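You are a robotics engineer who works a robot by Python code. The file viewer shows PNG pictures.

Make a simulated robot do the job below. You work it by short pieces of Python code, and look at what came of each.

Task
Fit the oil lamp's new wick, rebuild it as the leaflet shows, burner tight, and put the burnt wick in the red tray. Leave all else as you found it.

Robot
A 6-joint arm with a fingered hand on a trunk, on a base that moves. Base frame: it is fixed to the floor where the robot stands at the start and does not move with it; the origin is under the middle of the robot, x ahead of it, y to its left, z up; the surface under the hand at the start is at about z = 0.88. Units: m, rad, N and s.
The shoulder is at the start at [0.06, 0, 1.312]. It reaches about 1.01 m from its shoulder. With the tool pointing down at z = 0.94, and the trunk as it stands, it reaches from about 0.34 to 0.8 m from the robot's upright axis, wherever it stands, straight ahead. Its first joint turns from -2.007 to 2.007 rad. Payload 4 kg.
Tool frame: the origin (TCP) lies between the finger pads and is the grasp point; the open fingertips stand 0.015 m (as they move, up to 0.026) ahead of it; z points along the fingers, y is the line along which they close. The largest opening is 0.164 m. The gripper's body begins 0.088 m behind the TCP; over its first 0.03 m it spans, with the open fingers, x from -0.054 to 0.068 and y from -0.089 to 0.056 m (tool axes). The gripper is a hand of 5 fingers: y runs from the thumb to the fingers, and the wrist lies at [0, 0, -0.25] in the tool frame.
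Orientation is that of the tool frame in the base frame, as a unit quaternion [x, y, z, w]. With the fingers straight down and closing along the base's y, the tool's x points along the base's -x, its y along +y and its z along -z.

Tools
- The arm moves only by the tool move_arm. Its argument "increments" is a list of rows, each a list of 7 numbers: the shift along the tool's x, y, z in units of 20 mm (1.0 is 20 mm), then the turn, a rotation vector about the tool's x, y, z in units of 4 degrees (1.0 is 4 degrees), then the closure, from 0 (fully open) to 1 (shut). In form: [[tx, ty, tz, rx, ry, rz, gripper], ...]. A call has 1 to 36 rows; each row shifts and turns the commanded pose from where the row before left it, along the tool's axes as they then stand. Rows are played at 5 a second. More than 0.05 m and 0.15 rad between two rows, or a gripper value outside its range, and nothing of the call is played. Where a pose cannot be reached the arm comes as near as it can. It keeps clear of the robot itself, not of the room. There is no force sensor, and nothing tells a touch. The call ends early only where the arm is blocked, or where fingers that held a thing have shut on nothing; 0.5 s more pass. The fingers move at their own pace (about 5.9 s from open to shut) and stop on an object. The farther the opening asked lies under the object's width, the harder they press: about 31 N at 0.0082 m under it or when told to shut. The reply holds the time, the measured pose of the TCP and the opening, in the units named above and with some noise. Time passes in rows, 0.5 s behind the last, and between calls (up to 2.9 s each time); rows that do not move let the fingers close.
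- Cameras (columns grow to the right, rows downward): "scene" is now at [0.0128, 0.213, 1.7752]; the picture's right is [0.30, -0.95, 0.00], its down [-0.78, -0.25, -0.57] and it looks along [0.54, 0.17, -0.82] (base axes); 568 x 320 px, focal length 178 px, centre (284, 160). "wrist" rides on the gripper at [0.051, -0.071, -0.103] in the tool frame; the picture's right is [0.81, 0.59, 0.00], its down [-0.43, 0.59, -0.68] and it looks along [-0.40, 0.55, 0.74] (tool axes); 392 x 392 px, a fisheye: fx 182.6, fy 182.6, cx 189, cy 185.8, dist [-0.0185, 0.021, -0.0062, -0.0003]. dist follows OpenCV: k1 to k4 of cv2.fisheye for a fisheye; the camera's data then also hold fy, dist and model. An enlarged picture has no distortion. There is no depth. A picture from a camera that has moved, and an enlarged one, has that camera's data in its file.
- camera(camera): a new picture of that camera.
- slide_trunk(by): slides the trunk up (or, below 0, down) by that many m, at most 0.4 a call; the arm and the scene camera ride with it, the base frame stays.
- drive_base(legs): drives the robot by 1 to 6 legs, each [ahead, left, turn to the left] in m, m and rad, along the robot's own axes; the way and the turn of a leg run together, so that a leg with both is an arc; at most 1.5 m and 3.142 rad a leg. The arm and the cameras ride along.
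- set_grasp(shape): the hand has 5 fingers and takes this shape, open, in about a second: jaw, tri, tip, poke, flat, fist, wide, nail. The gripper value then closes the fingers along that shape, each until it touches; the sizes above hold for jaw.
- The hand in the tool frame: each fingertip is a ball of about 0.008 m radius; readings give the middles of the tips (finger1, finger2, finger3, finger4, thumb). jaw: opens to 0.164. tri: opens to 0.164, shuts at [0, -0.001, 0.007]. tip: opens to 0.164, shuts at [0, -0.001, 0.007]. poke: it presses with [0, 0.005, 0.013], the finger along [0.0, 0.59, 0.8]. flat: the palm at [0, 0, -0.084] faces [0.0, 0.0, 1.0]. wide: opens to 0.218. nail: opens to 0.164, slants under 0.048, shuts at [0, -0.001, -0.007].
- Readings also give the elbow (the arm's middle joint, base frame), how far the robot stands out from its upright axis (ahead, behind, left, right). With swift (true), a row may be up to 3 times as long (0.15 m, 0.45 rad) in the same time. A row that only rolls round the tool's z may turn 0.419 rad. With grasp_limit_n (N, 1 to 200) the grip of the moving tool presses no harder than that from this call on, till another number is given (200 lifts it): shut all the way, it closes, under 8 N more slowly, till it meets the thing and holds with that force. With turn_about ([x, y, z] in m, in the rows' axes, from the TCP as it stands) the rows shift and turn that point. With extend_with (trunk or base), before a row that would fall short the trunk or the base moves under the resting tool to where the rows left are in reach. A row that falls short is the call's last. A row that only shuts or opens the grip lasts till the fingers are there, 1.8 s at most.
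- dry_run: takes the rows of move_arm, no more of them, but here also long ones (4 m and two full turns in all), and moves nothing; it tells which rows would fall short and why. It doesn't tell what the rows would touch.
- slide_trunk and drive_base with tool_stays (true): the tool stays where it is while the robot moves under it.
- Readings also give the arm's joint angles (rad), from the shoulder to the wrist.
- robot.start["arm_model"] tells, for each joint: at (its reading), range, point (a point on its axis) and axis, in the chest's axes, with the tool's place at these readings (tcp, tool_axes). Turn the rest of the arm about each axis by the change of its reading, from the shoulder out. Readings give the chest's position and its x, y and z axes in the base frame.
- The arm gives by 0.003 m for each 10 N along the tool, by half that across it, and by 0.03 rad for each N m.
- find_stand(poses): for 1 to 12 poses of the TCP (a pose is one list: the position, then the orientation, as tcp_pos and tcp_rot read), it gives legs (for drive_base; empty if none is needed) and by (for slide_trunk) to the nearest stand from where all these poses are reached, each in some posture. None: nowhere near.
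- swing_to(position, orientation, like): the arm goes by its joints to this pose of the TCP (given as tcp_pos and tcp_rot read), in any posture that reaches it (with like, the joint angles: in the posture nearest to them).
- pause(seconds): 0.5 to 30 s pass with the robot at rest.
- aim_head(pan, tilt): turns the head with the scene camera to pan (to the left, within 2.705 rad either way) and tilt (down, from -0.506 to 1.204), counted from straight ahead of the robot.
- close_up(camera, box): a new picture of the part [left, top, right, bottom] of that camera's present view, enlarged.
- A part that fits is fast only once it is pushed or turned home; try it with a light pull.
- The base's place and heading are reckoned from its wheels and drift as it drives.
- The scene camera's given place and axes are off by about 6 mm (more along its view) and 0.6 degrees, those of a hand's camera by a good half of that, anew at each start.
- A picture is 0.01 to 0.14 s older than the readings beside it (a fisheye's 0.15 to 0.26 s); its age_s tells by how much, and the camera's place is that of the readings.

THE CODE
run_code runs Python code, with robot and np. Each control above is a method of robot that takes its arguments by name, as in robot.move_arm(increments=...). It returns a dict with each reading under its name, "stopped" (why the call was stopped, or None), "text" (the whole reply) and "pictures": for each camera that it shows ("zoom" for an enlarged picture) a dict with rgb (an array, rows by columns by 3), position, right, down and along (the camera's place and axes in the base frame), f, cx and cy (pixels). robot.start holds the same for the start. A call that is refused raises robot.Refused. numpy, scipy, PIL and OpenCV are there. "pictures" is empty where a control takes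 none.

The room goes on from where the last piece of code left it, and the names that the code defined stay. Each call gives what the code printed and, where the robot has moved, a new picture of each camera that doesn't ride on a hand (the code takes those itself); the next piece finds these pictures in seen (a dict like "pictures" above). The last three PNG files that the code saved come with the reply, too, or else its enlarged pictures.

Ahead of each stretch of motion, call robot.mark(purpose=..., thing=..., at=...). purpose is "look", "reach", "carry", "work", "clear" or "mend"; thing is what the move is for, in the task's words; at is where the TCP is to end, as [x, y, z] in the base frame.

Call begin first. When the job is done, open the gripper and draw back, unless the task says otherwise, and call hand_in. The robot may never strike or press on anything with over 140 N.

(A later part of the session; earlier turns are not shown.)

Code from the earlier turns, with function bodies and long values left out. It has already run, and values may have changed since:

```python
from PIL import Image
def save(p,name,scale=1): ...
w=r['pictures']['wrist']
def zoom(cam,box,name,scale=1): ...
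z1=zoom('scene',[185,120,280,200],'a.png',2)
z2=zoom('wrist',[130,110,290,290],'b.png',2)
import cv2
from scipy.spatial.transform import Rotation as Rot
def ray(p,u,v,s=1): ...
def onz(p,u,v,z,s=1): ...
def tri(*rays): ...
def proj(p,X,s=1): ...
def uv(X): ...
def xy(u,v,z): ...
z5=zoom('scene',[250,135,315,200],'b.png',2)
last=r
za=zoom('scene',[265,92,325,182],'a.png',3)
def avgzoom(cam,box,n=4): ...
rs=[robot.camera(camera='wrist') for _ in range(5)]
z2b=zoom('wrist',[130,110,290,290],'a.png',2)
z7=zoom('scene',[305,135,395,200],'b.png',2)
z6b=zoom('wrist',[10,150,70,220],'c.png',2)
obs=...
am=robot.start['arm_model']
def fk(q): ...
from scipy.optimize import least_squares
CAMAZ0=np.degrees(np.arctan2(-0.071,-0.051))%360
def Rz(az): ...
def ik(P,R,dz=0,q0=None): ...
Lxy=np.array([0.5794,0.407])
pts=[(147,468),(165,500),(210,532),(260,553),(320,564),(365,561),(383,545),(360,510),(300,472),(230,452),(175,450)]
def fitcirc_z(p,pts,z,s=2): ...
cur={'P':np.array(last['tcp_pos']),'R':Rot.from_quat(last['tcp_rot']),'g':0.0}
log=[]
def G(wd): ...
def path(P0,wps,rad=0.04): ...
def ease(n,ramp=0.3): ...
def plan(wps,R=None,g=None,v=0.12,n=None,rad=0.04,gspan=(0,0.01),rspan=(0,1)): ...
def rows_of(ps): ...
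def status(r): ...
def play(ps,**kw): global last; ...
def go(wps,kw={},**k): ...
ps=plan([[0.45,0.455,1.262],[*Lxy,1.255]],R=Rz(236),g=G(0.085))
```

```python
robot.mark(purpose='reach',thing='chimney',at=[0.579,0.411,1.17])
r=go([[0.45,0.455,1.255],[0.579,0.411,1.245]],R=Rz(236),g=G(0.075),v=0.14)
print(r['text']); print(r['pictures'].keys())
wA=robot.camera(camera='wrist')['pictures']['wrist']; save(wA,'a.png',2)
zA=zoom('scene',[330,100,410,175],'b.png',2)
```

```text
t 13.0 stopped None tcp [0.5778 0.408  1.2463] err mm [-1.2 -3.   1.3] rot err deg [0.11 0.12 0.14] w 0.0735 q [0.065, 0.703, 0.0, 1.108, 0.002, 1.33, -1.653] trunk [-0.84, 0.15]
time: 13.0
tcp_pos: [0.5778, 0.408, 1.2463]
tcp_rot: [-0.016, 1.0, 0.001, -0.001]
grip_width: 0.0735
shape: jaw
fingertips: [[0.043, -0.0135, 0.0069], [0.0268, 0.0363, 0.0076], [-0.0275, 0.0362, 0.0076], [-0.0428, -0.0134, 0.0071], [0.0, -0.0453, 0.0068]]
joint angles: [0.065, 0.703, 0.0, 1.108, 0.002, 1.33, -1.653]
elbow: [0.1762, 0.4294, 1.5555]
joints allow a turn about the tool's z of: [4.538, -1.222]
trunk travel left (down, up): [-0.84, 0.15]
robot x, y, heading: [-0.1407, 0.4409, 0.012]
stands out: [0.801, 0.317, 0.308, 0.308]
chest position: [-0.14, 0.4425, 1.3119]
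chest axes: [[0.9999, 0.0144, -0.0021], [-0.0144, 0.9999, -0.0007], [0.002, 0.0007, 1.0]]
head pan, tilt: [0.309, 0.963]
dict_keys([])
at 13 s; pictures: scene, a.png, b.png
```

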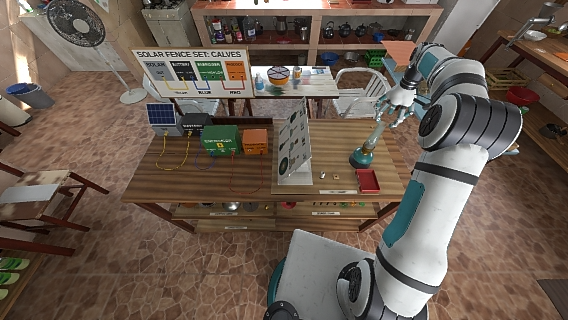

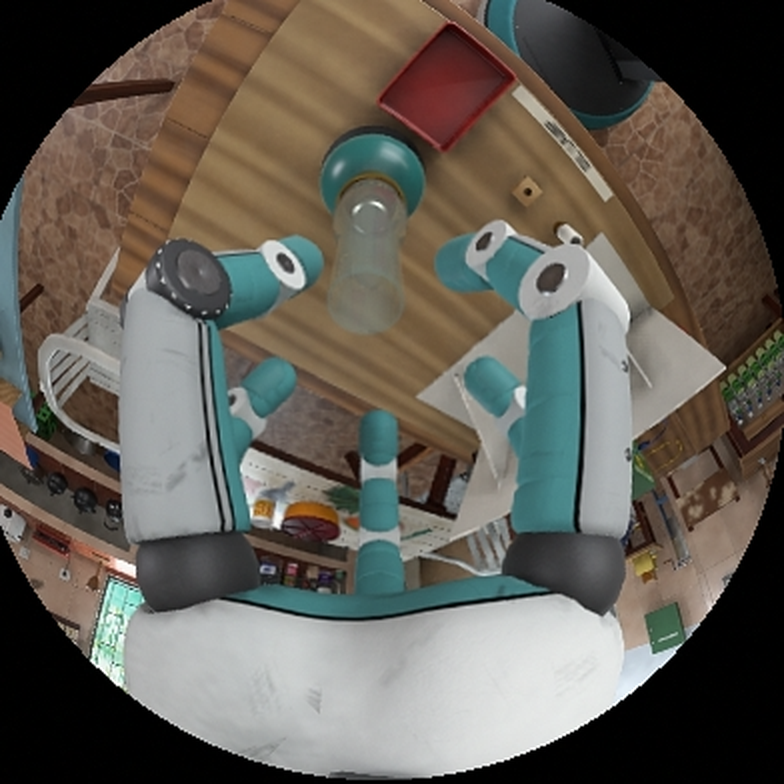

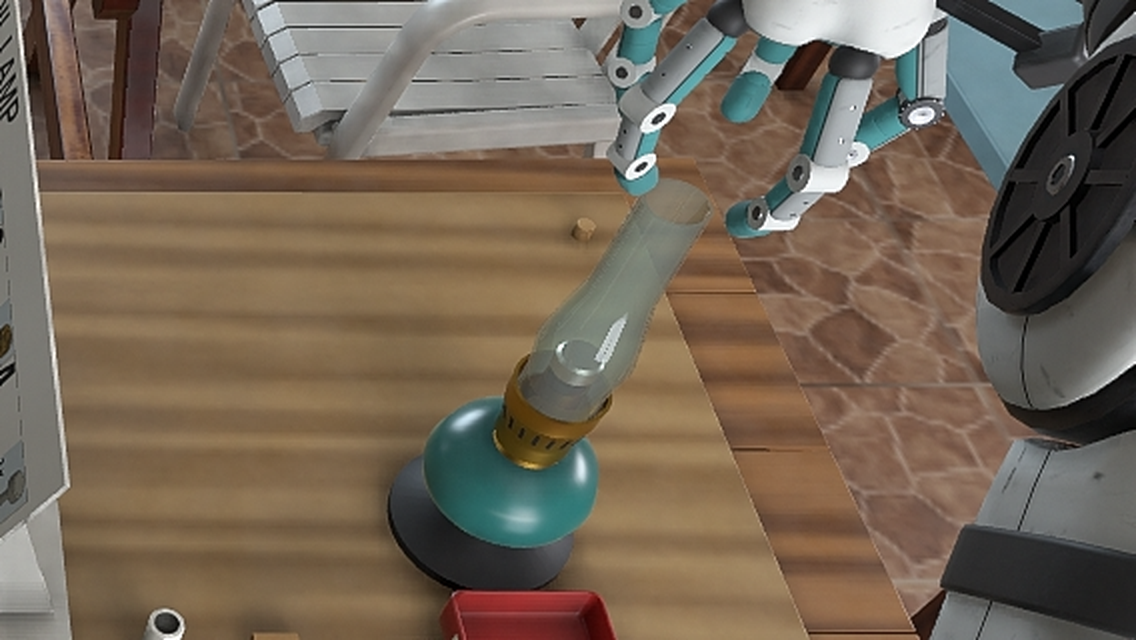

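```python
zAw=zoom('wrist',[125,55,245,175],'a.png',3)
zAs=zoom('scene',[335,117,405,172],'b.png',3)
zAw2=zoom('wrist',[180,5,320,145],'c.png',3)
```

```text
at 13 s; pictures: a.png, b.png, c.png
```

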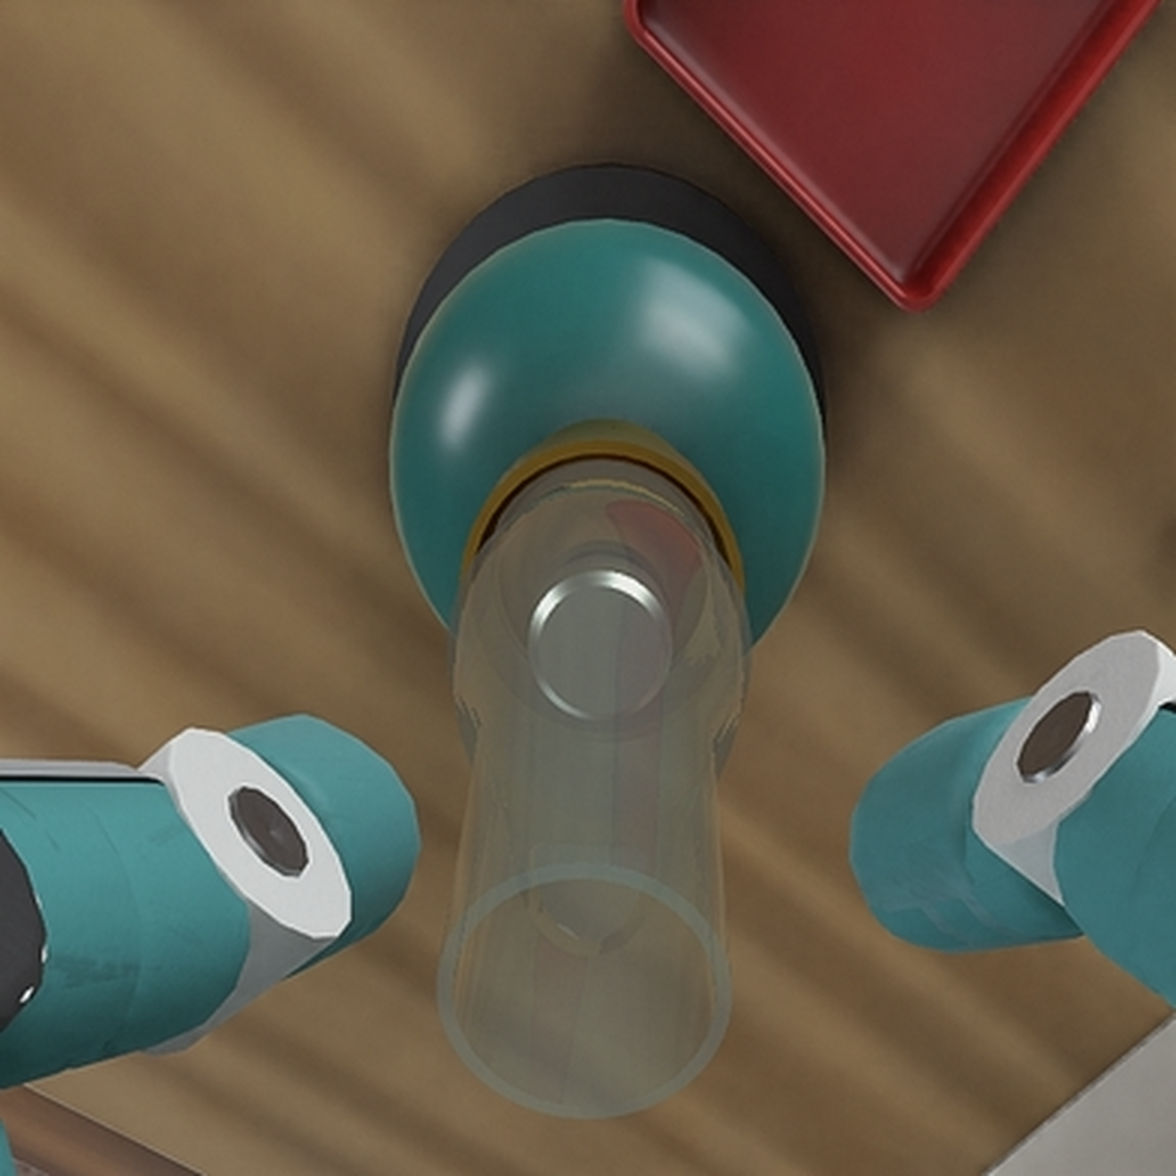

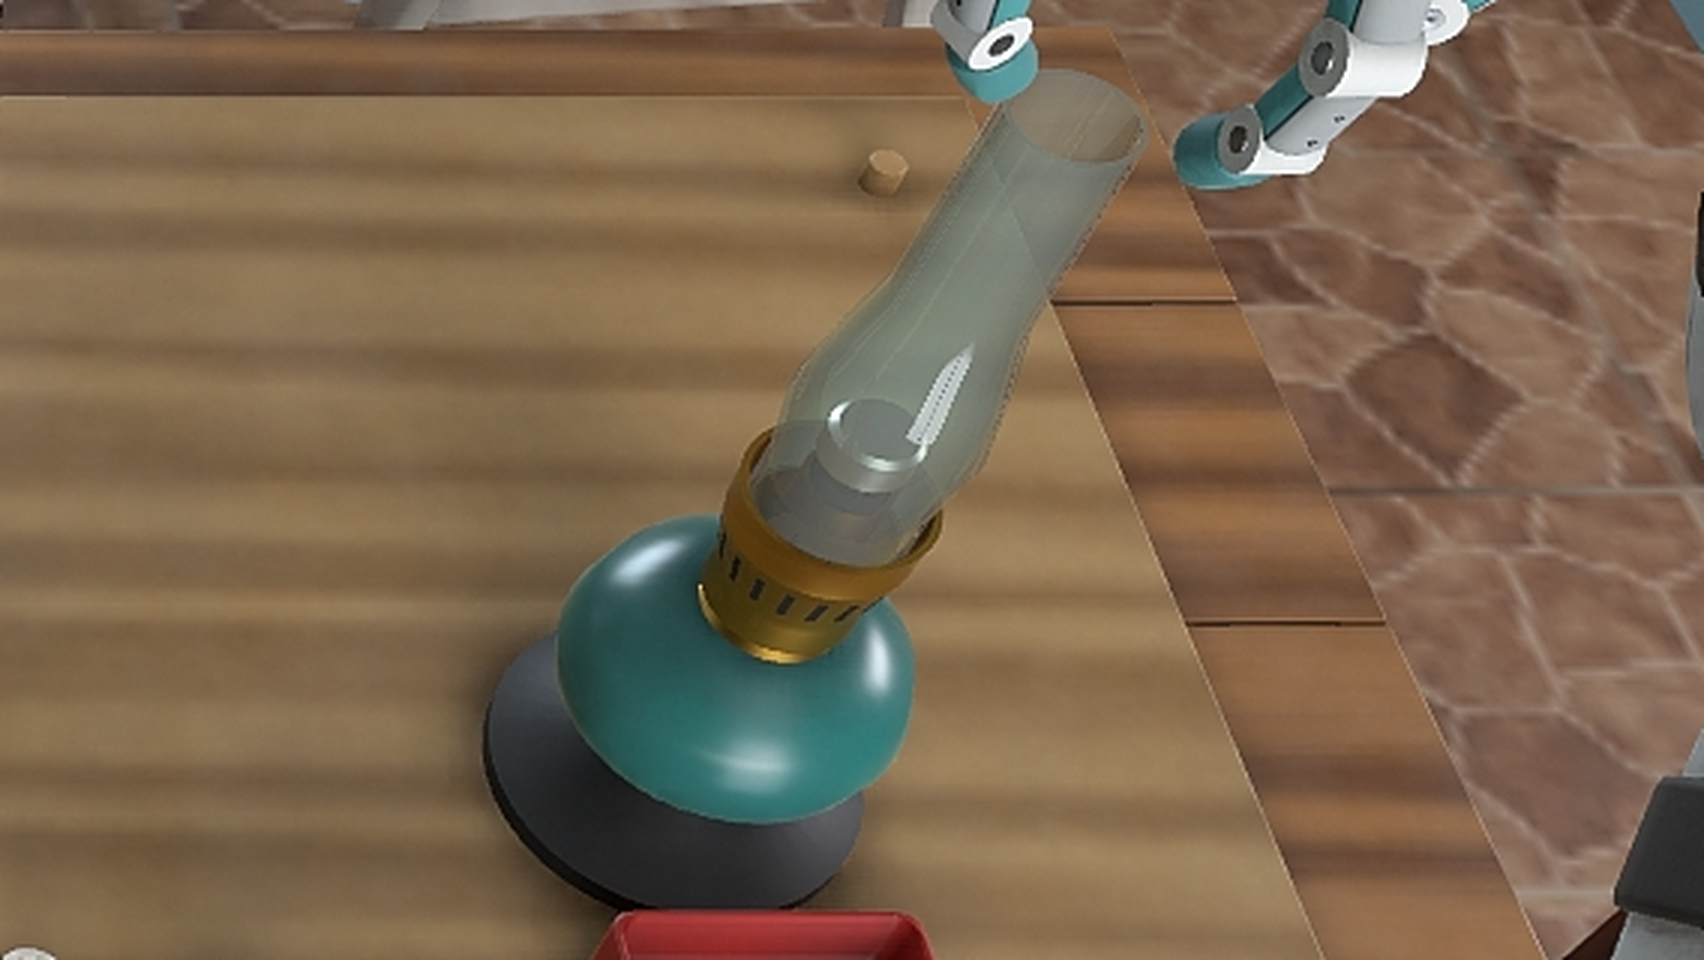

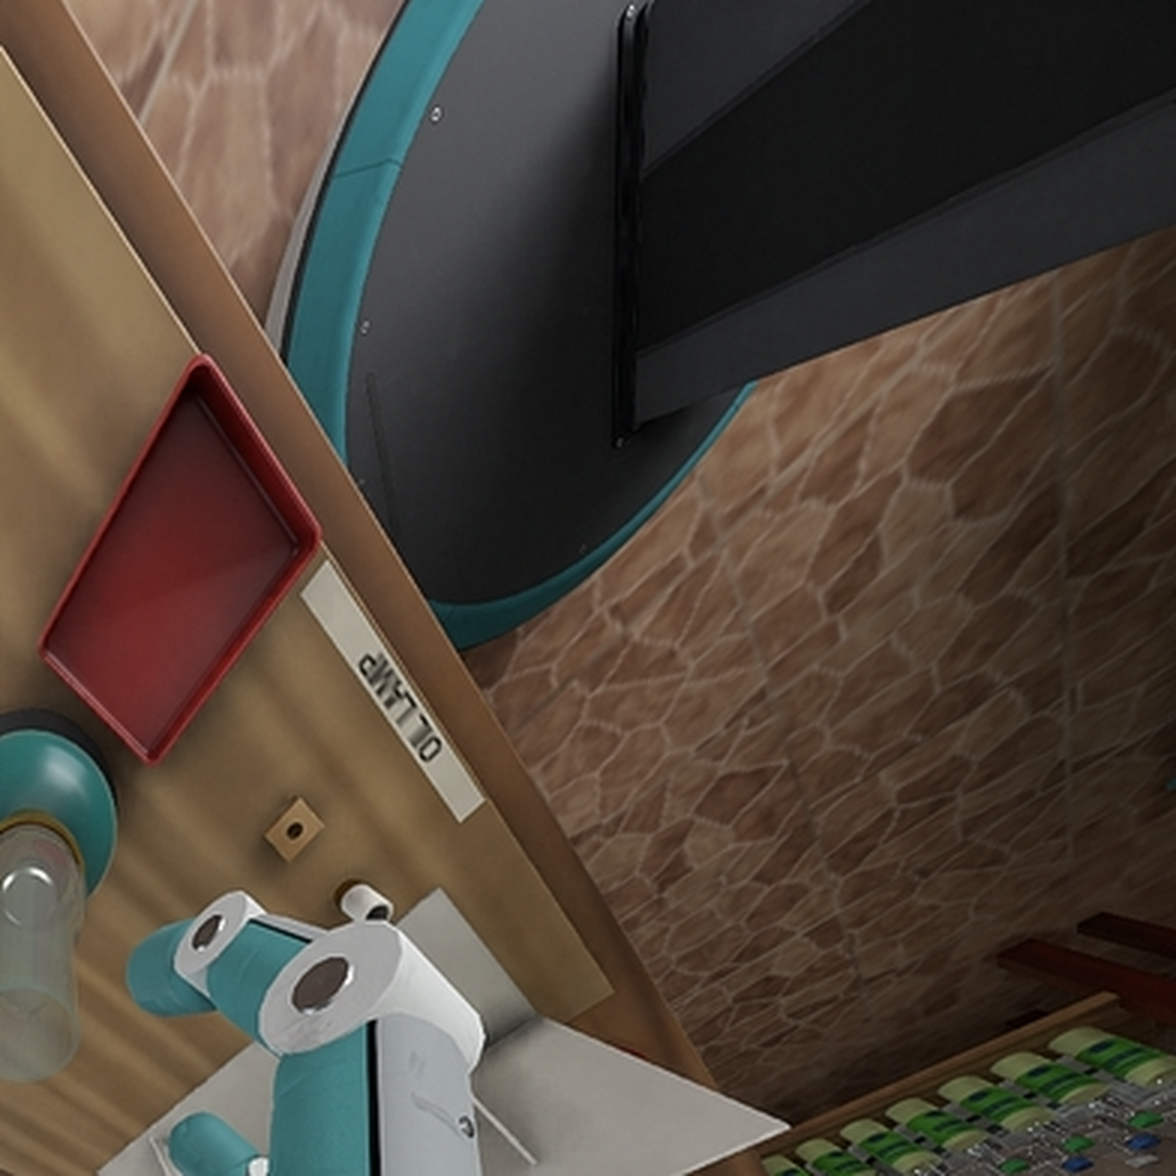

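```python
def fitc(views,x0):
    def f(x):
        return np.concatenate([np.linalg.norm(np.array([onz(p,a,b,x[2],s) for a,b in pts])[:,:2]-x[:2],axis=1)-x[3] for p,s,pts in views])
    r=least_squares(f,x0);return r.x,round(float(np.std(r.fun)),5)
ct_w=[(438,990),(586,861),(733,990),(586,1118),(481,900),(690,900),(690,1080),(481,1080)]
ct_s=[(1003,110),(1060,69),(1148,122),(1090,166),(1120,85),(1030,148)]
print('chim top w+s',fitc([(zAw,3,ct_w),(zAs,3,ct_s)],[.58,.41,1.2,.018]))
print('chim top w+w',fitc([(zAw,3,ct_w),(z6b,2,pts)],[.58,.41,1.2,.018]))
print('spreader',fitc([(zAw,3,[(527,643),(600,568),(673,643),(600,720)]),(zAs,3,[(826,425),(868,397),(929,440),(885,472)])],[.58,.41,1.06,.015]))
print('burner rim',fitc([(zAw,3,[(468,560),(520,480),(603,449),(690,485),(738,560)]),(zAs,3,[(738,470),(770,429),(760,525),(810,560),(860,572),(920,557),(942,520)])],[.58,.41,1.04,.03]))
print('foot',fitc([(zAw,3,[(398,350),(470,215),(610,163),(750,218),(826,390)]),(zAs,3,[(483,745),(500,805),(560,867),(630,904),(800,900),(850,855)])],[.58,.41,.88,.06]))
print('hole',tri(ray(zAw2,295,830,3),ray(z2b,182,61,2)),tri(ray(zAw2,295,830,3),ray(z7,432,407,2)))
print('plate',tri(ray(zAw2,441,887,3),ray(z2b,375,112,2)),tri(ray(zAw2,441,887,3),ray(z7,202,491,2)))
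print('peg',uv(onz(zAs,880,180,0.885,3)))
```

```text
chim top w+s (array([0.5873, 0.4113, 1.1958, 0.019 ]), 0.00049)
chim top w+w (array([0.5869, 0.412 , 1.1999, 0.0187]), 0.00167)
spreader (array([0.5874, 0.4109, 1.0668, 0.0147]), 0.00043)
burner rim (array([0.5875, 0.4116, 1.0387, 0.03  ]), 0.00015)
foot (array([0.588 , 0.412 , 0.8942, 0.0649]), 0.00115)
hole (array([0.4294, 0.5268, 0.9052]), [0.0026, 0.0026]) (array([0.4287, 0.5282, 0.9004]), [0.0022, 0.0022])
plate (array([0.342 , 0.6366, 0.8987]), [0.0023, 0.0023]) (array([0.3396, 0.6405, 0.8918]), [0.002, 0.002])
peg [0.9753 0.058  0.885 ]
at 13 s; pictures: none, as the robot has not moved
```

```python
def circ(c,r,n=72): t=np.linspace(0,2*np.pi,n); return np.array(c)+r*np.c_[np.cos(t),np.sin(t),0*t]
def overlay(p,curves,name,s=3,spheres=(),crop=None):
    im=np.array(Image.fromarray(p['rgb']).resize((p['rgb'].shape[1]*s,p['rgb'].shape[0]*s),Image.LANCZOS))
    curves=list(curves)
    for c,r_ in spheres:
        d=c-p['position'];d/=np.linalg.norm(d);a=np.cross(d,[.3,.2,1]);a/=np.linalg.norm(a);b=np.cross(d,a);t=np.linspace(0,2*np.pi,40)
        curves.append(c+r_*(np.outer(np.cos(t),a)+np.outer(np.sin(t),b)))
    for c in curves:
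        for X in c:
            u=proj(p,X,s); cv2.circle(im,(int(round(u[0])),int(round(u[1]))),1,(255,0,255),-1)
    Image.fromarray(im).save(name)
def tips(r): return np.array(r['tcp_pos'])+Rot.from_quat(r['tcp_rot']).apply(np.array(r['fingertips']))
zt=robot.close_up(camera='wrist',box=[105,90,275,260])['pictures']['zoom']
overlay(zt,[],'a.png',3,[(t,0.008) for t in tips(last)])
zt2=robot.close_up(camera='scene',box=[360,85,430,135])['pictures']['zoom']
overlay(zt2,[],'b.png',2,[(t,0.008) for t in tips(last)])
R_=Rot.from_quat(last['tcp_rot']);print(R_.inv().apply(zt['position']-np.array(last['tcp_pos'])),R_.inv().apply(zt['along']),R_.inv().apply(zt['right']))
print(zt2['position'],zt2['along'],za['position'],za['along'])
```

```text
[ 0.0507 -0.0699 -0.102 ] [-0.3984  0.547   0.7362] [0.8098 0.5866 0.0025]
[-0.1309  0.6495  1.7756] [ 0.5393  0.1812 -0.8224] [-0.1331  0.6506  1.7755] [ 0.5403  0.1807 -0.8218]
at 13 s; pictures: a.png, b.png
```

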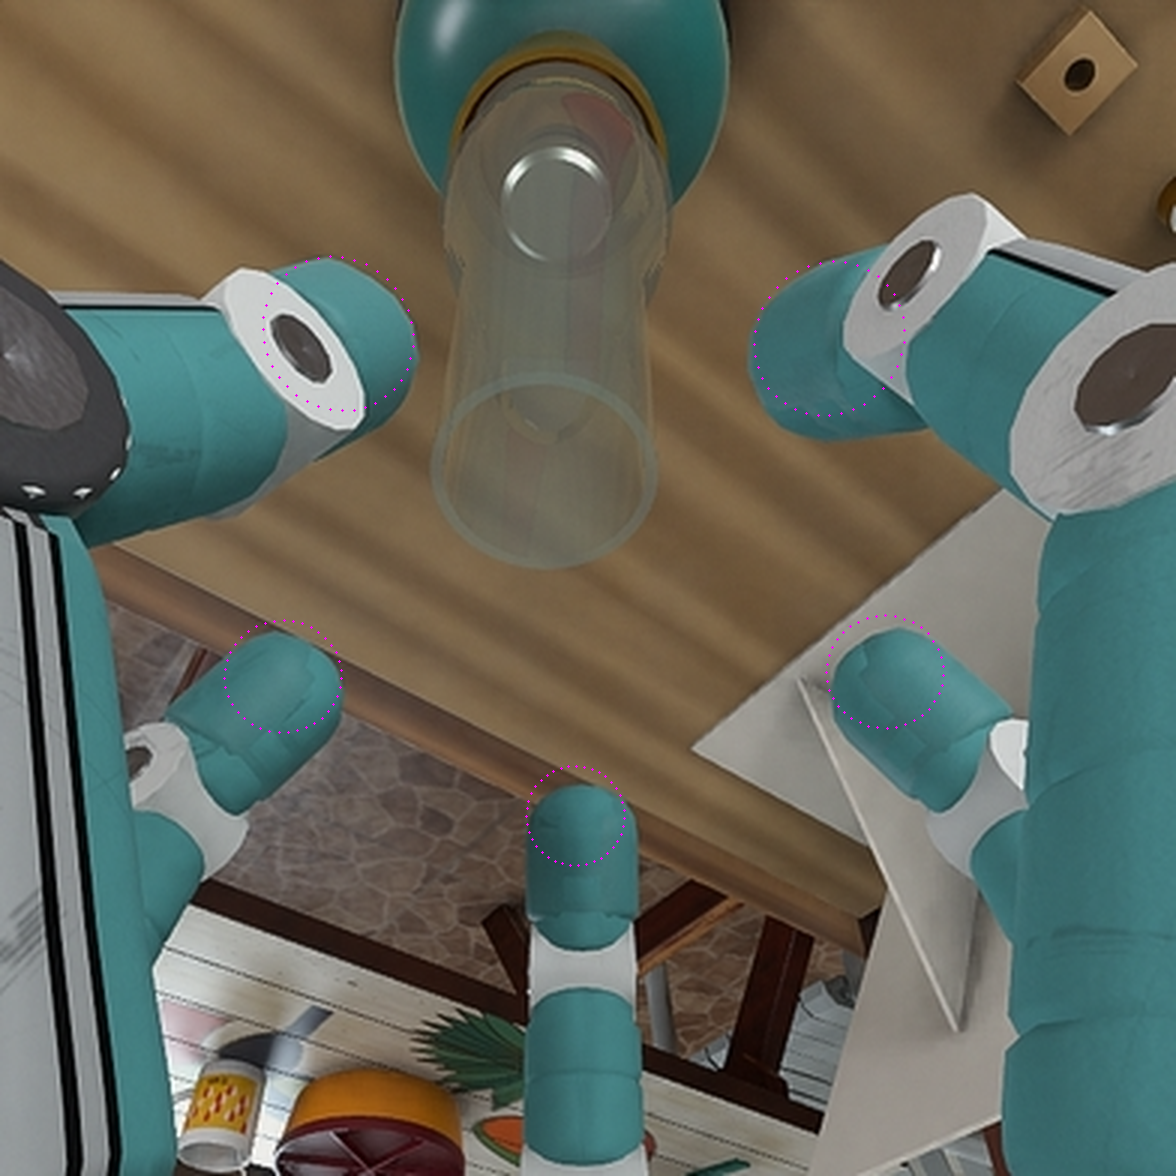

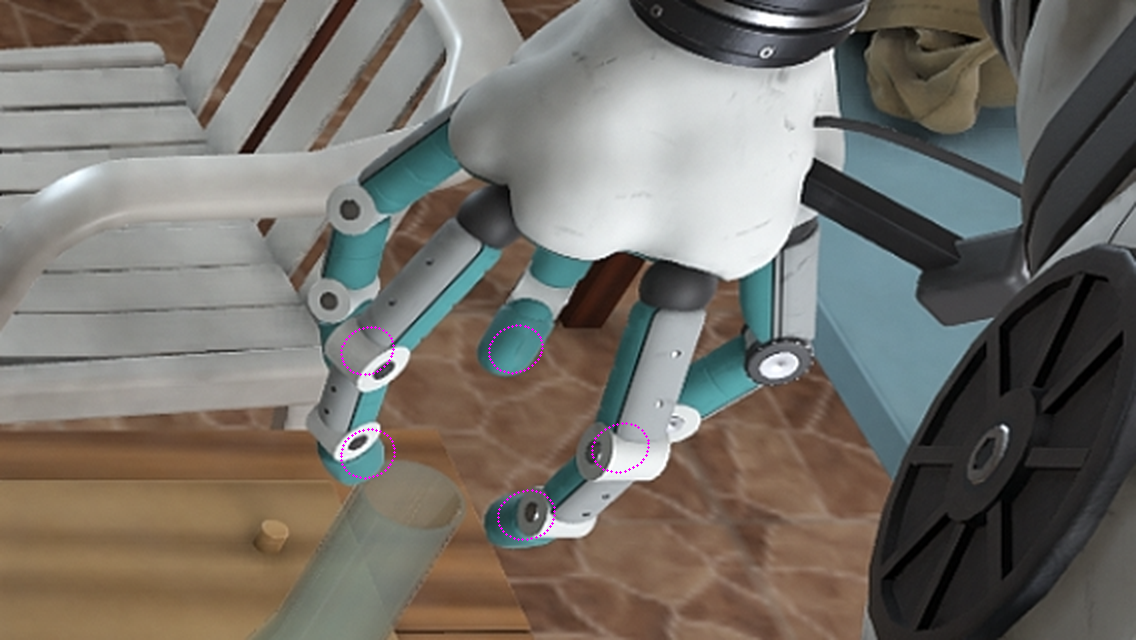

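```python
CAMP=np.array([0.051,-0.0705,-0.1025])
_r=np.array([np.cos(np.radians(36)),np.sin(np.radians(36)),0]);_t=np.arccos(0.7367)
_a=np.array([-_r[1]*np.sin(_t),_r[0]*np.sin(_t),np.cos(_t)]);CAMR=np.c_[_r,np.cross(_a,_r),_a]
def tool_of(p):
    R=Rot.from_matrix(np.c_[p['right'],p['down'],p['along']]@CAMR.T);return p['position']-R.apply(CAMP),R
def camstat():
    p=robot.camera(camera='wrist')['pictures']['wrist'];P,R=tool_of(p)
    print('cam-tcp',P,'err mm',((P-cur['P'])*1000).round(1),'rot',np.degrees((R*cur['R'].inv()).as_rotvec()).round(2));return p
_=camstat()
cur['P']=np.array([0.578,0.4085,1.2458])
r=go([[0.587,0.4115,1.222],[0.587,0.4115,1.168]],g=G(0.056),v=0.07,rad=0.02)
wB=camstat()
zBw=zoom('wrist',[105,90,275,260],'a.png',3)
```

```text
cam-tcp [0.5783 0.4086 1.2459] err mm [-0.7 -2.4  0.9] rot [ 0.07 -0.02  0.23]
t 14.8 stopped None tcp [0.5873 0.4134 1.1671] err mm [ 0.3  1.9 -0.9] rot err deg [0.11 0.12 0.26] w 0.0555 q [0.058, 0.794, 0.0, 1.154, 0.002, 1.194, -1.648] trunk [-0.84, 0.15]
cam-tcp [0.5893 0.4121 1.1677] err mm [ 2.3  0.6 -0.3] rot [0.17 0.09 0.16]
at 15 s; pictures: scene, a.png
```

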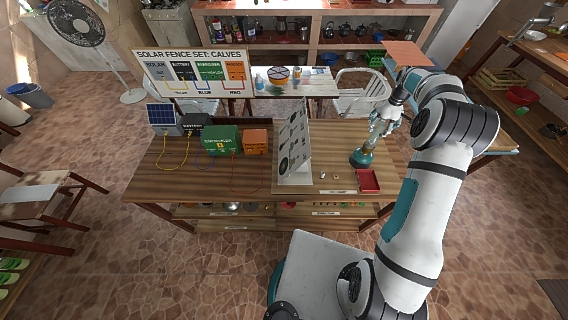

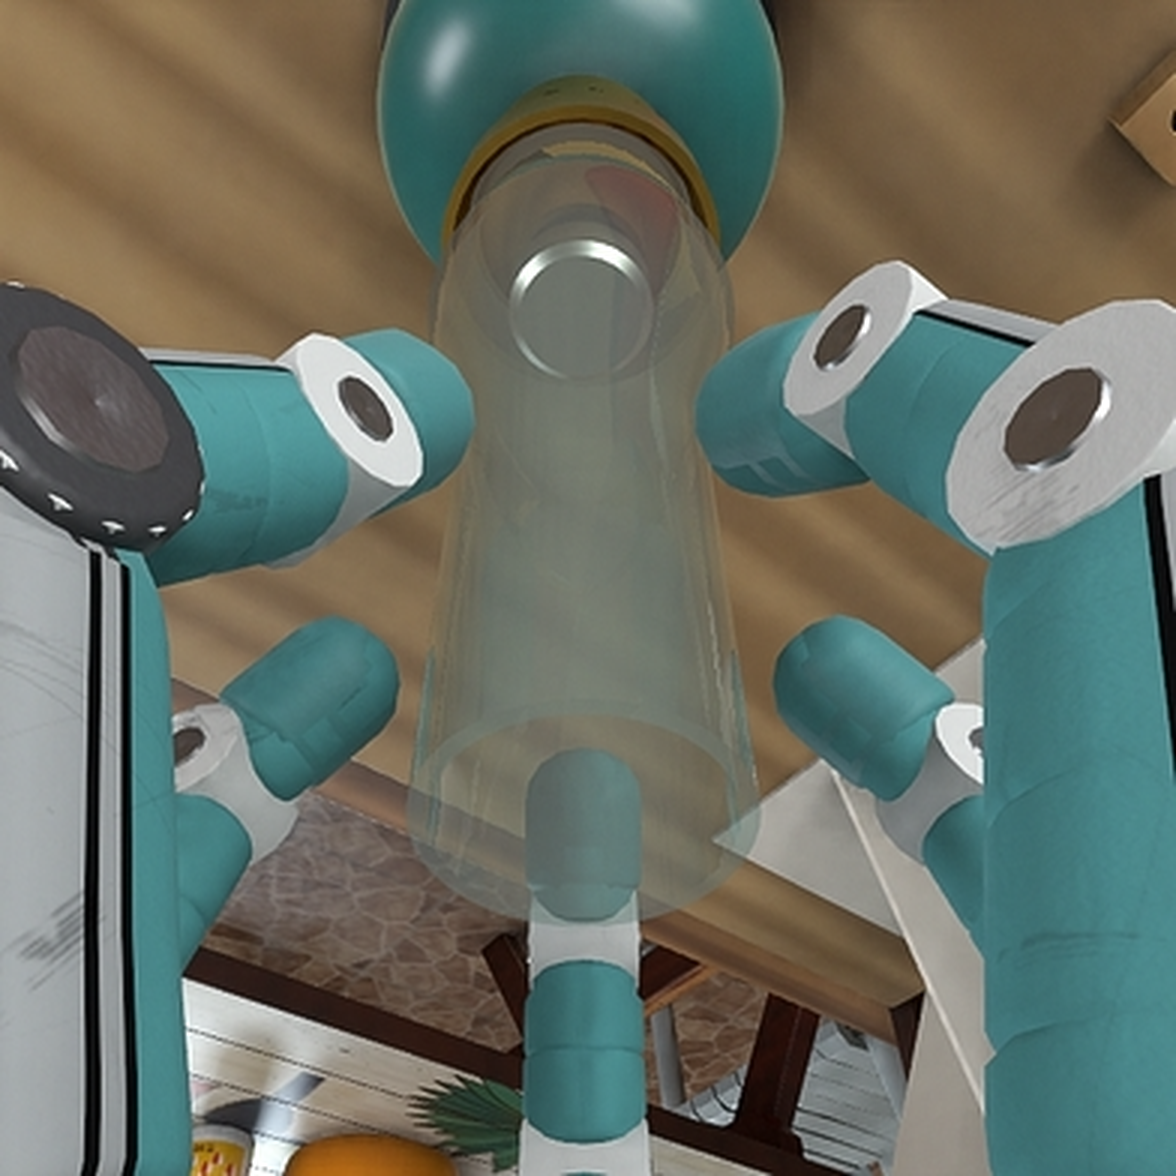

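```python
ct_w2=[(409,812),(584,698),(761,812),(500,908),(670,908),(470,728),(700,728)]
print('chim top w+w',fitc([(zAw,3,ct_w),(zBw,3,ct_w2)],[.58,.41,1.2,.018]))
print('spreader',fitc([(zAw,3,[(527,643),(600,568),(673,643),(600,720)]),(zBw,3,[(508,312),(582,239),(656,312),(582,382)])],[.58,.41,1.06,.015]))
def fkw(r):
    p,M=fk(r['joint angles']);A=np.array(r['chest axes']).T;return A@p,np.array(r['chest position'])
for c,r in log: print(c['P'],r['tcp_pos'],fkw(r),r['chest axes'])
```

```text
chim top w+w (array([0.585 , 0.4074, 1.2039, 0.0177]), 0.00068)
spreader (array([0.5806, 0.4011, 1.1013, 0.0126]), 0.00056)
[0.579 0.411 1.245] [0.5778, 0.408, 1.2463] (array([ 0.7181, -0.0352, -0.0653]), array([-0.14  ,  0.4425,  1.3119])) [[0.9999, 0.0144, -0.0021], [-0.0144, 0.9999, -0.0007], [0.002, 0.0007, 1.0]]
[0.587  0.4115 1.168 ] [0.5873, 0.4134, 1.1671] (array([ 0.7273, -0.0309, -0.1442]), array([-0.1398,  0.4425,  1.3119])) [[0.9999, 0.0144, -0.0022], [-0.0144, 0.9999, -0.0007], [0.0022, 0.0007, 1.0]]
at 15 s; pictures: none, as the robot has not moved
```

```python
def repose(p,P,R,dP=np.zeros(3),dR=np.zeros(3)):
    q=dict(p);M=R.as_matrix()@CAMR@Rot.from_rotvec(dR).as_matrix()
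    q['position']=np.array(P)+R.apply(CAMP+dP);q['right'],q['down'],q['along']=M.T;return q
A_=repose(zAw,[0.578,0.4085,1.2458],Rz(236));B_=repose(zBw,cur['P'],Rz(236))
print('chim',fitc([(A_,3,ct_w),(B_,3,ct_w2)],[.58,.41,1.2,.018]))
print('spreader',fitc([(A_,3,[(527,643),(600,568),(673,643),(600,720)]),(B_,3,[(508,312),(582,239),(656,312),(582,382)])],[.58,.41,1.06,.015]))
for zz in (1.196,1.198,1.2,1.202): print(zz,fitcirc_z(B_,ct_w2,zz,3),fitcirc_z(A_,ct_w,zz,3))
for zz in (1.064,1.067,1.07,1.073): print(zz,fitcirc_z(B_,[(508,312),(582,239),(656,312),(582,382)],zz,3),fitcirc_z(A_,[(527,643),(600,568),(673,643),(600,720)],zz,3))
```

```text
chim (array([0.5846, 0.4082, 1.2024, 0.018 ]), 0.0004)
spreader (array([0.5814, 0.4034, 1.0923, 0.0131]), 0.00015)
1.196 (array([0.5888, 0.4149, 0.0193]), 0.00015945708792388042) (array([0.5872, 0.4112, 0.0191]), 0.00016000448092505992)
1.198 (array([0.5875, 0.4128, 0.0188]), 0.0001551763607312904) (array([0.5864, 0.4102, 0.0189]), 0.0001579033058636556)
1.2 (array([0.5861, 0.4108, 0.0183]), 0.00015089563353871803) (array([0.5856, 0.4092, 0.0186]), 0.000155802130802257)
1.202 (array([0.5848, 0.4088, 0.0177]), 0.00014661490634613884) (array([0.5849, 0.4082, 0.0184]), 0.00015370095574087153)
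1.064 (array([0.5882, 0.4137, 0.015 ]), 4.8250620151843466e-05) (array([0.5872, 0.4107, 0.0147]), 5.1578018356850955e-06)
1.067 (array([0.5875, 0.4126, 0.0148]), 4.754964261937187e-05) (array([0.5866, 0.41  , 0.0146]), 5.103375506063418e-06)
1.07 (array([0.5867, 0.4115, 0.0146]), 4.6848665086896265e-05) (array([0.586 , 0.4092, 0.0144]), 5.048949176476508e-06)
1.073 (array([0.586 , 0.4104, 0.0144]), 4.614768755441694e-05) (array([0.5854, 0.4084, 0.0142]), 4.994522846865826e-06)
at 15 s; pictures: none, as the robot has not moved
```

```python
print(fitcirc_z(repose(zt,[0.578,0.4085,1.2458],Rz(236)),[(500,204),(556,146),(612,204),(556,263)],1.067,3))
wB2=camstat()
zB2=zoom('wrist',[105,90,275,260],'a.png',3)
for p in (zAw,zt,zBw,zB2): print({k:p[k] for k in ('f','cx','cy','age_s')})
g=lambda p:cv2.cvtColor(p['rgb'],cv2.COLOR_RGB2GRAY).astype(np.float32)
print(cv2.phaseCorrelate(g(zBw)[:130,120:270],g(zB2)[:130,120:270]))
zt3=robot.close_up(camera='scene',box=[350,95,420,145])['pictures']['zoom']
overlay(zt3,[circ([0.5873,0.4113,1.1975],0.019)],'b.png',2,[(cur['P']+cur['R'].apply(t),0.008) for t in last['fingertips']])
save(wB2,'c.png',2)
```

```text
(array([0.5868, 0.41  , 0.0145]), 2.2887081163896465e-05)
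cam-tcp [0.5893 0.4121 1.1677] err mm [ 2.3  0.6 -0.3] rot [0.17 0.09 0.16]
{'f': 451.4, 'cx': 209.9, 'cy': 418.5, 'age_s': 0.212}
{'f': 347.3, 'cx': 193.0, 'cy': 224.7, 'age_s': 0.212}
{'f': 347.3, 'cx': 193.0, 'cy': 224.7, 'age_s': 0.223}
{'f': 347.3, 'cx': 193.0, 'cy': 224.7, 'age_s': 0.223}
((-0.003059405696589579, 0.5047470373447851), 0.9958837168658221)
at 15 s; pictures: a.png, b.png, c.png
```

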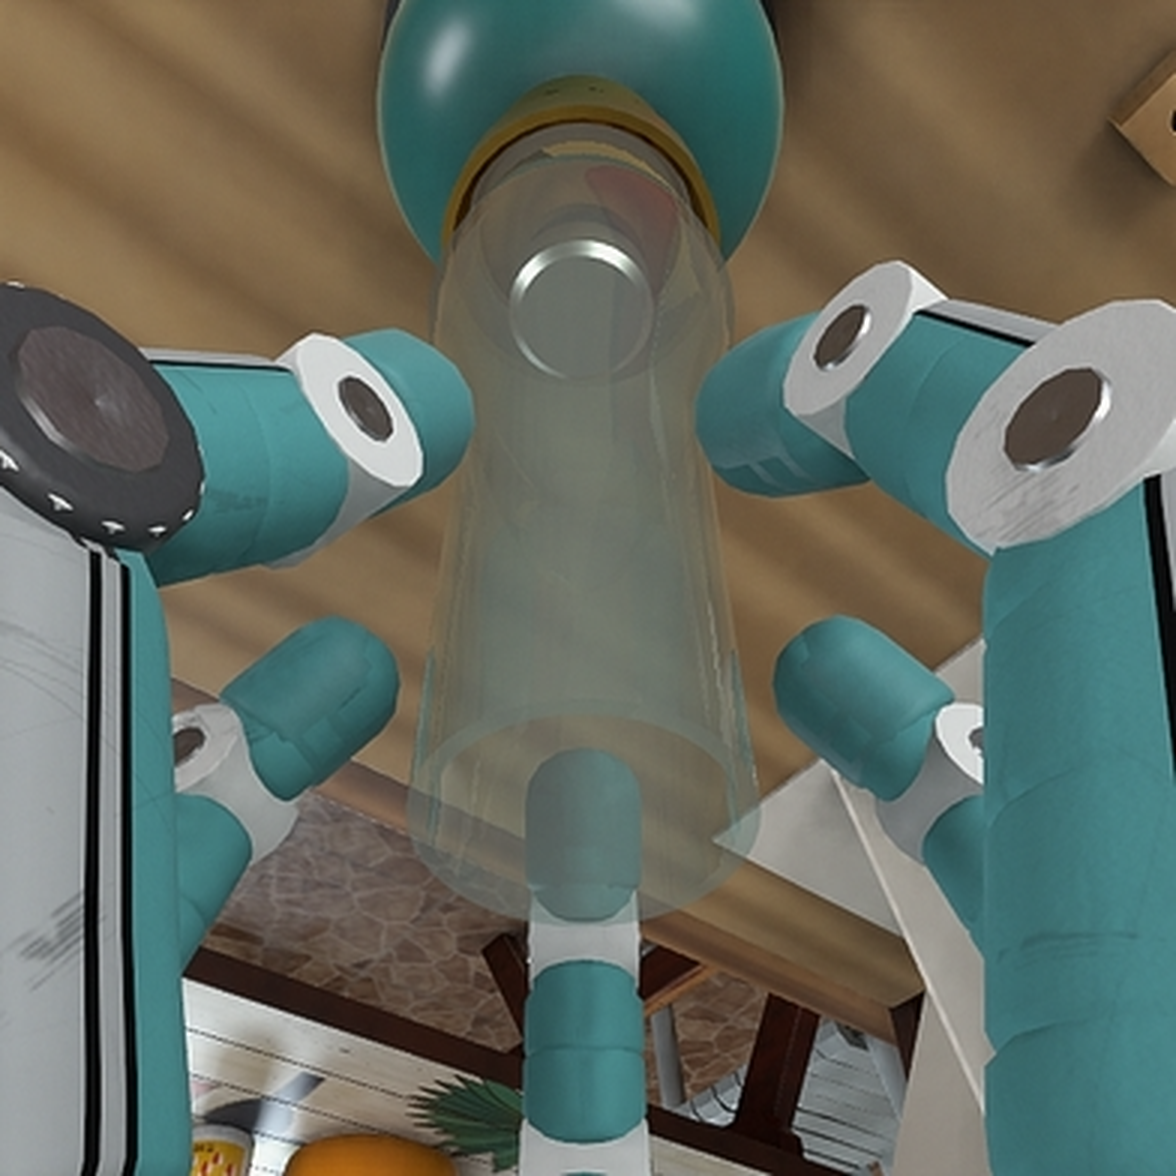

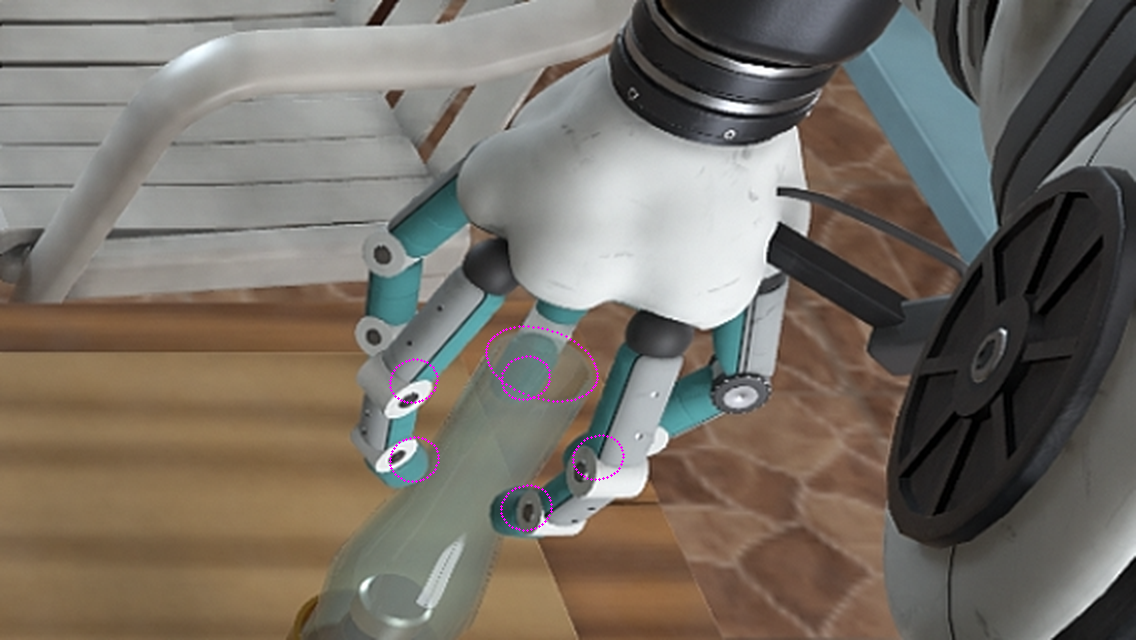

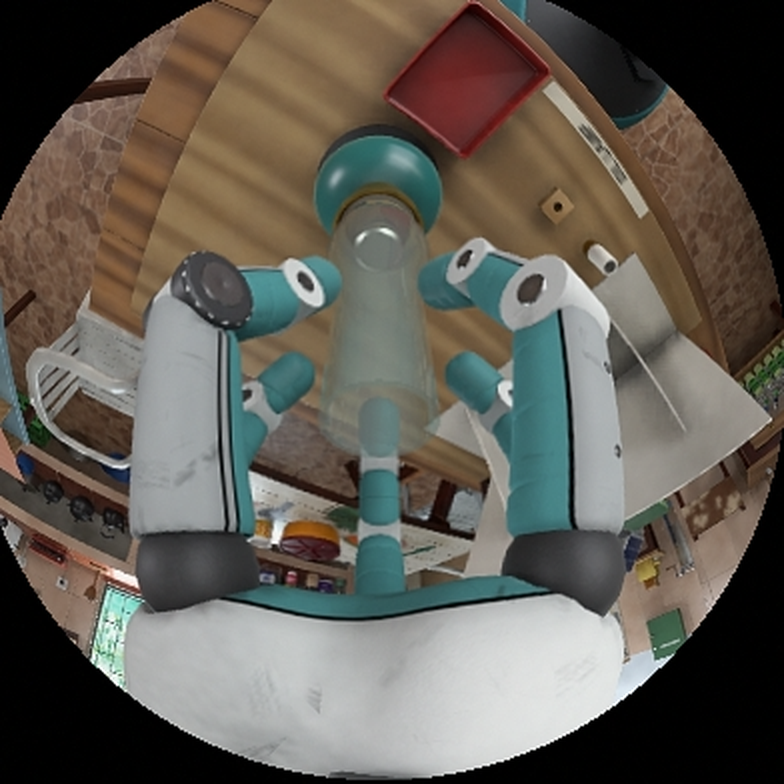

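```python
def grip(g,n=1,**kw): return play([(cur['P'],cur['R'],g)]*n,**kw)
def tipfit(r):
    T=np.array(r['fingertips']);s=least_squares(lambda x:np.linalg.norm(T[:,:2]-x[:2],axis=1)-x[2],[0,0,.02]).x
    print('tip radii',(np.linalg.norm(T[:,:2],axis=1)*1000).round(1),'z',(T[:,2]*1000).round(1),'centre(base) mm',(cur['R'].apply([*s[:2],0])*1000).round(1),'dia',round((s[2]-.008)*2000,1))
r=grip(1.0,1,grasp_limit_n=10); tipfit(r); print(r['text'])
wC=camstat(); zC=zoom('wrist',[105,90,275,260],'a.png',3)
```

```text
t 16.6 stopped None tcp [0.5873 0.4134 1.1667] err mm [ 0.3  1.9 -1.3] rot err deg [0.11 0.12 0.26] w 0.0332 q [0.058, 0.794, 0.0, 1.154, 0.002, 1.194, -1.648] trunk [-0.84, 0.15]
tip radii [23.6 24.9 24.7 24.1 22.7] z [6.2 5.8 5.5 4.8 6.6] centre(base) mm [0.1 1.  0. ] dia 32.0
time: 16.6
tcp_pos: [0.5873, 0.4134, 1.1667]
tcp_rot: [-0.017, 1.0, 0.001, -0.001]
grip_width: 0.0332
shape: jaw
fingertips: [[0.0221, -0.0082, 0.0062], [0.0142, 0.0204, 0.0058], [-0.0141, 0.0203, 0.0055], [-0.023, -0.0073, 0.0048], [0.0005, -0.0227, 0.0066]]
joint angles: [0.058, 0.794, 0.0, 1.154, 0.002, 1.194, -1.648]
elbow: [0.1946, 0.4268, 1.5301]
joints allow a turn about the tool's z of: [4.538, -1.222]
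trunk travel left (down, up): [-0.84, 0.15]
robot x, y, heading: [-0.1407, 0.4409, 0.012]
stands out: [0.797, 0.317, 0.308, 0.308]
chest position: [-0.1397, 0.4425, 1.3119]
chest axes: [[0.9999, 0.0145, -0.0023], [-0.0145, 0.9999, -0.0007], [0.0023, 0.0007, 1.0]]
head pan, tilt: [0.309, 0.963]
cam-tcp [0.5893 0.4121 1.1673] err mm [ 2.3  0.6 -0.7] rot [0.16 0.1  0.16]
at 17 s; pictures: scene, a.png
```

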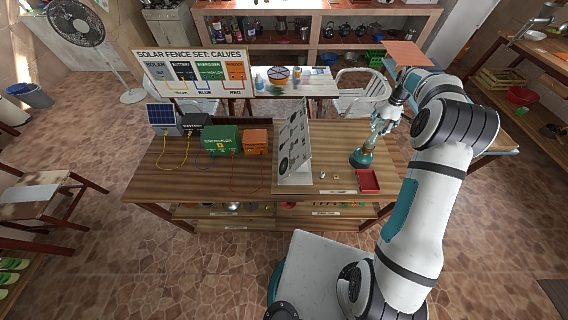

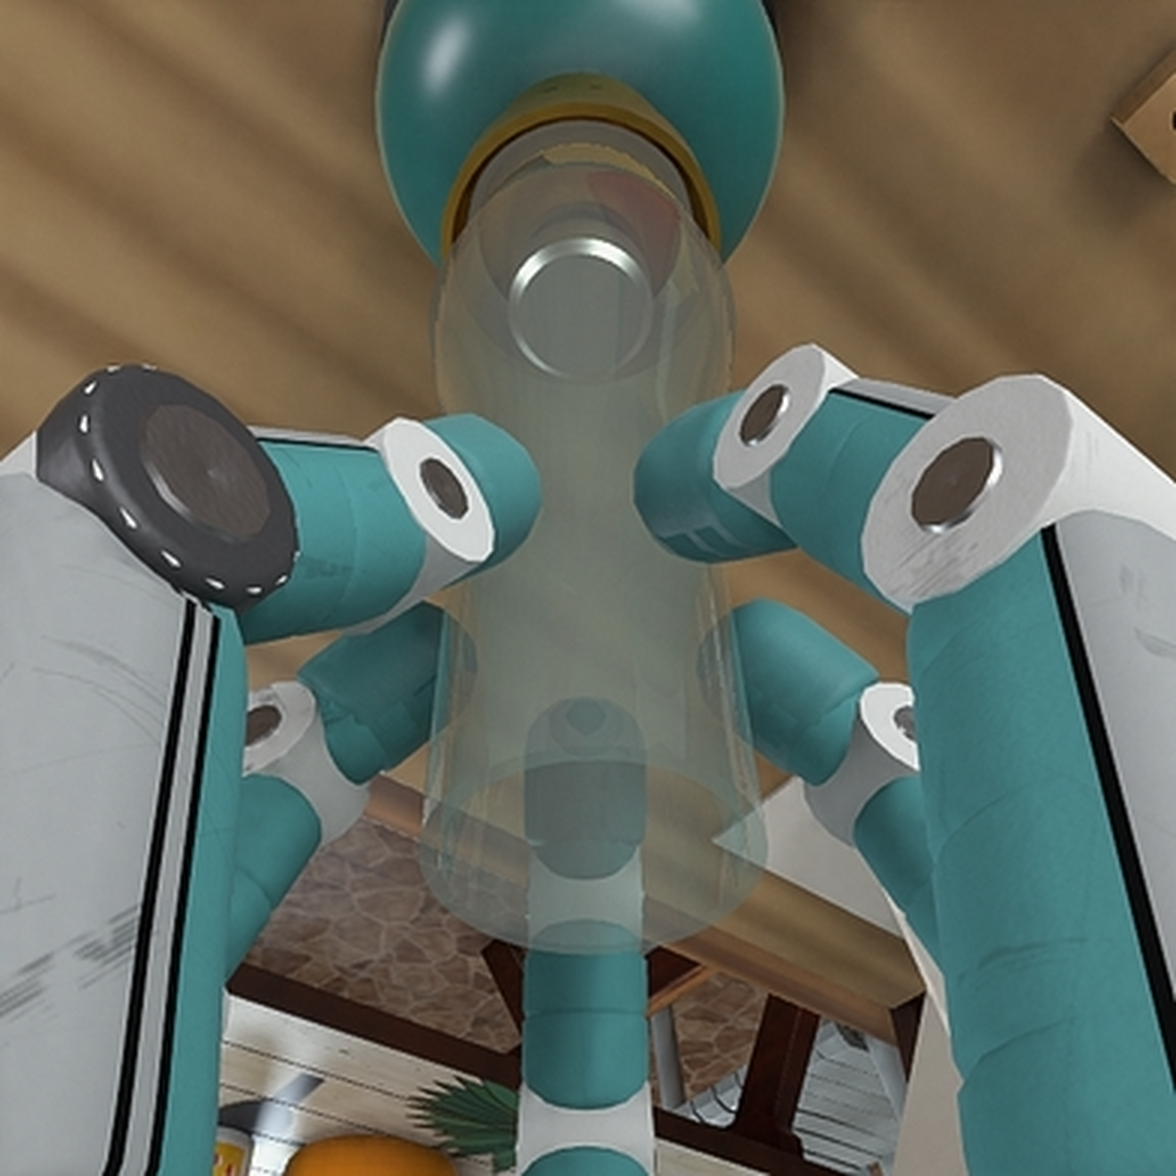

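```python
def fit_r(p,pts,rad,s=3,z0=1.1):
    r=least_squares(lambda x:np.linalg.norm(np.array([onz(p,a,b,x[2],s) for a,b in pts])[:,:2]-x[:2],axis=1)-rad,np.r_[np.mean([onz(p,a,b,z0,s) for a,b in pts],0)]);return r.x,round(float(np.std(r.fun)),5)
C_=repose(zC,cur['P']-[0,0,0.0004],Rz(236))
ct3=[(421,858),(594,757),(767,858),(594,955),(480,930),(710,930)]
for rad in (0.018,0.019): print(fit_r(B_,ct_w2,rad,3,1.2),fit_r(C_,ct3,rad,3,1.2))
zCs=zoom('scene',[335,112,405,167],'a.png',3)
```

```text
(array([0.5854, 0.4098, 1.201 ]), 0.00015) (array([0.5884, 0.416 , 1.201 ]), 0.00054)
(array([0.5881, 0.4137, 1.1972]), 0.00016) (array([0.5911, 0.4202, 1.1972]), 0.00057)
at 17 s; pictures: a.png
```

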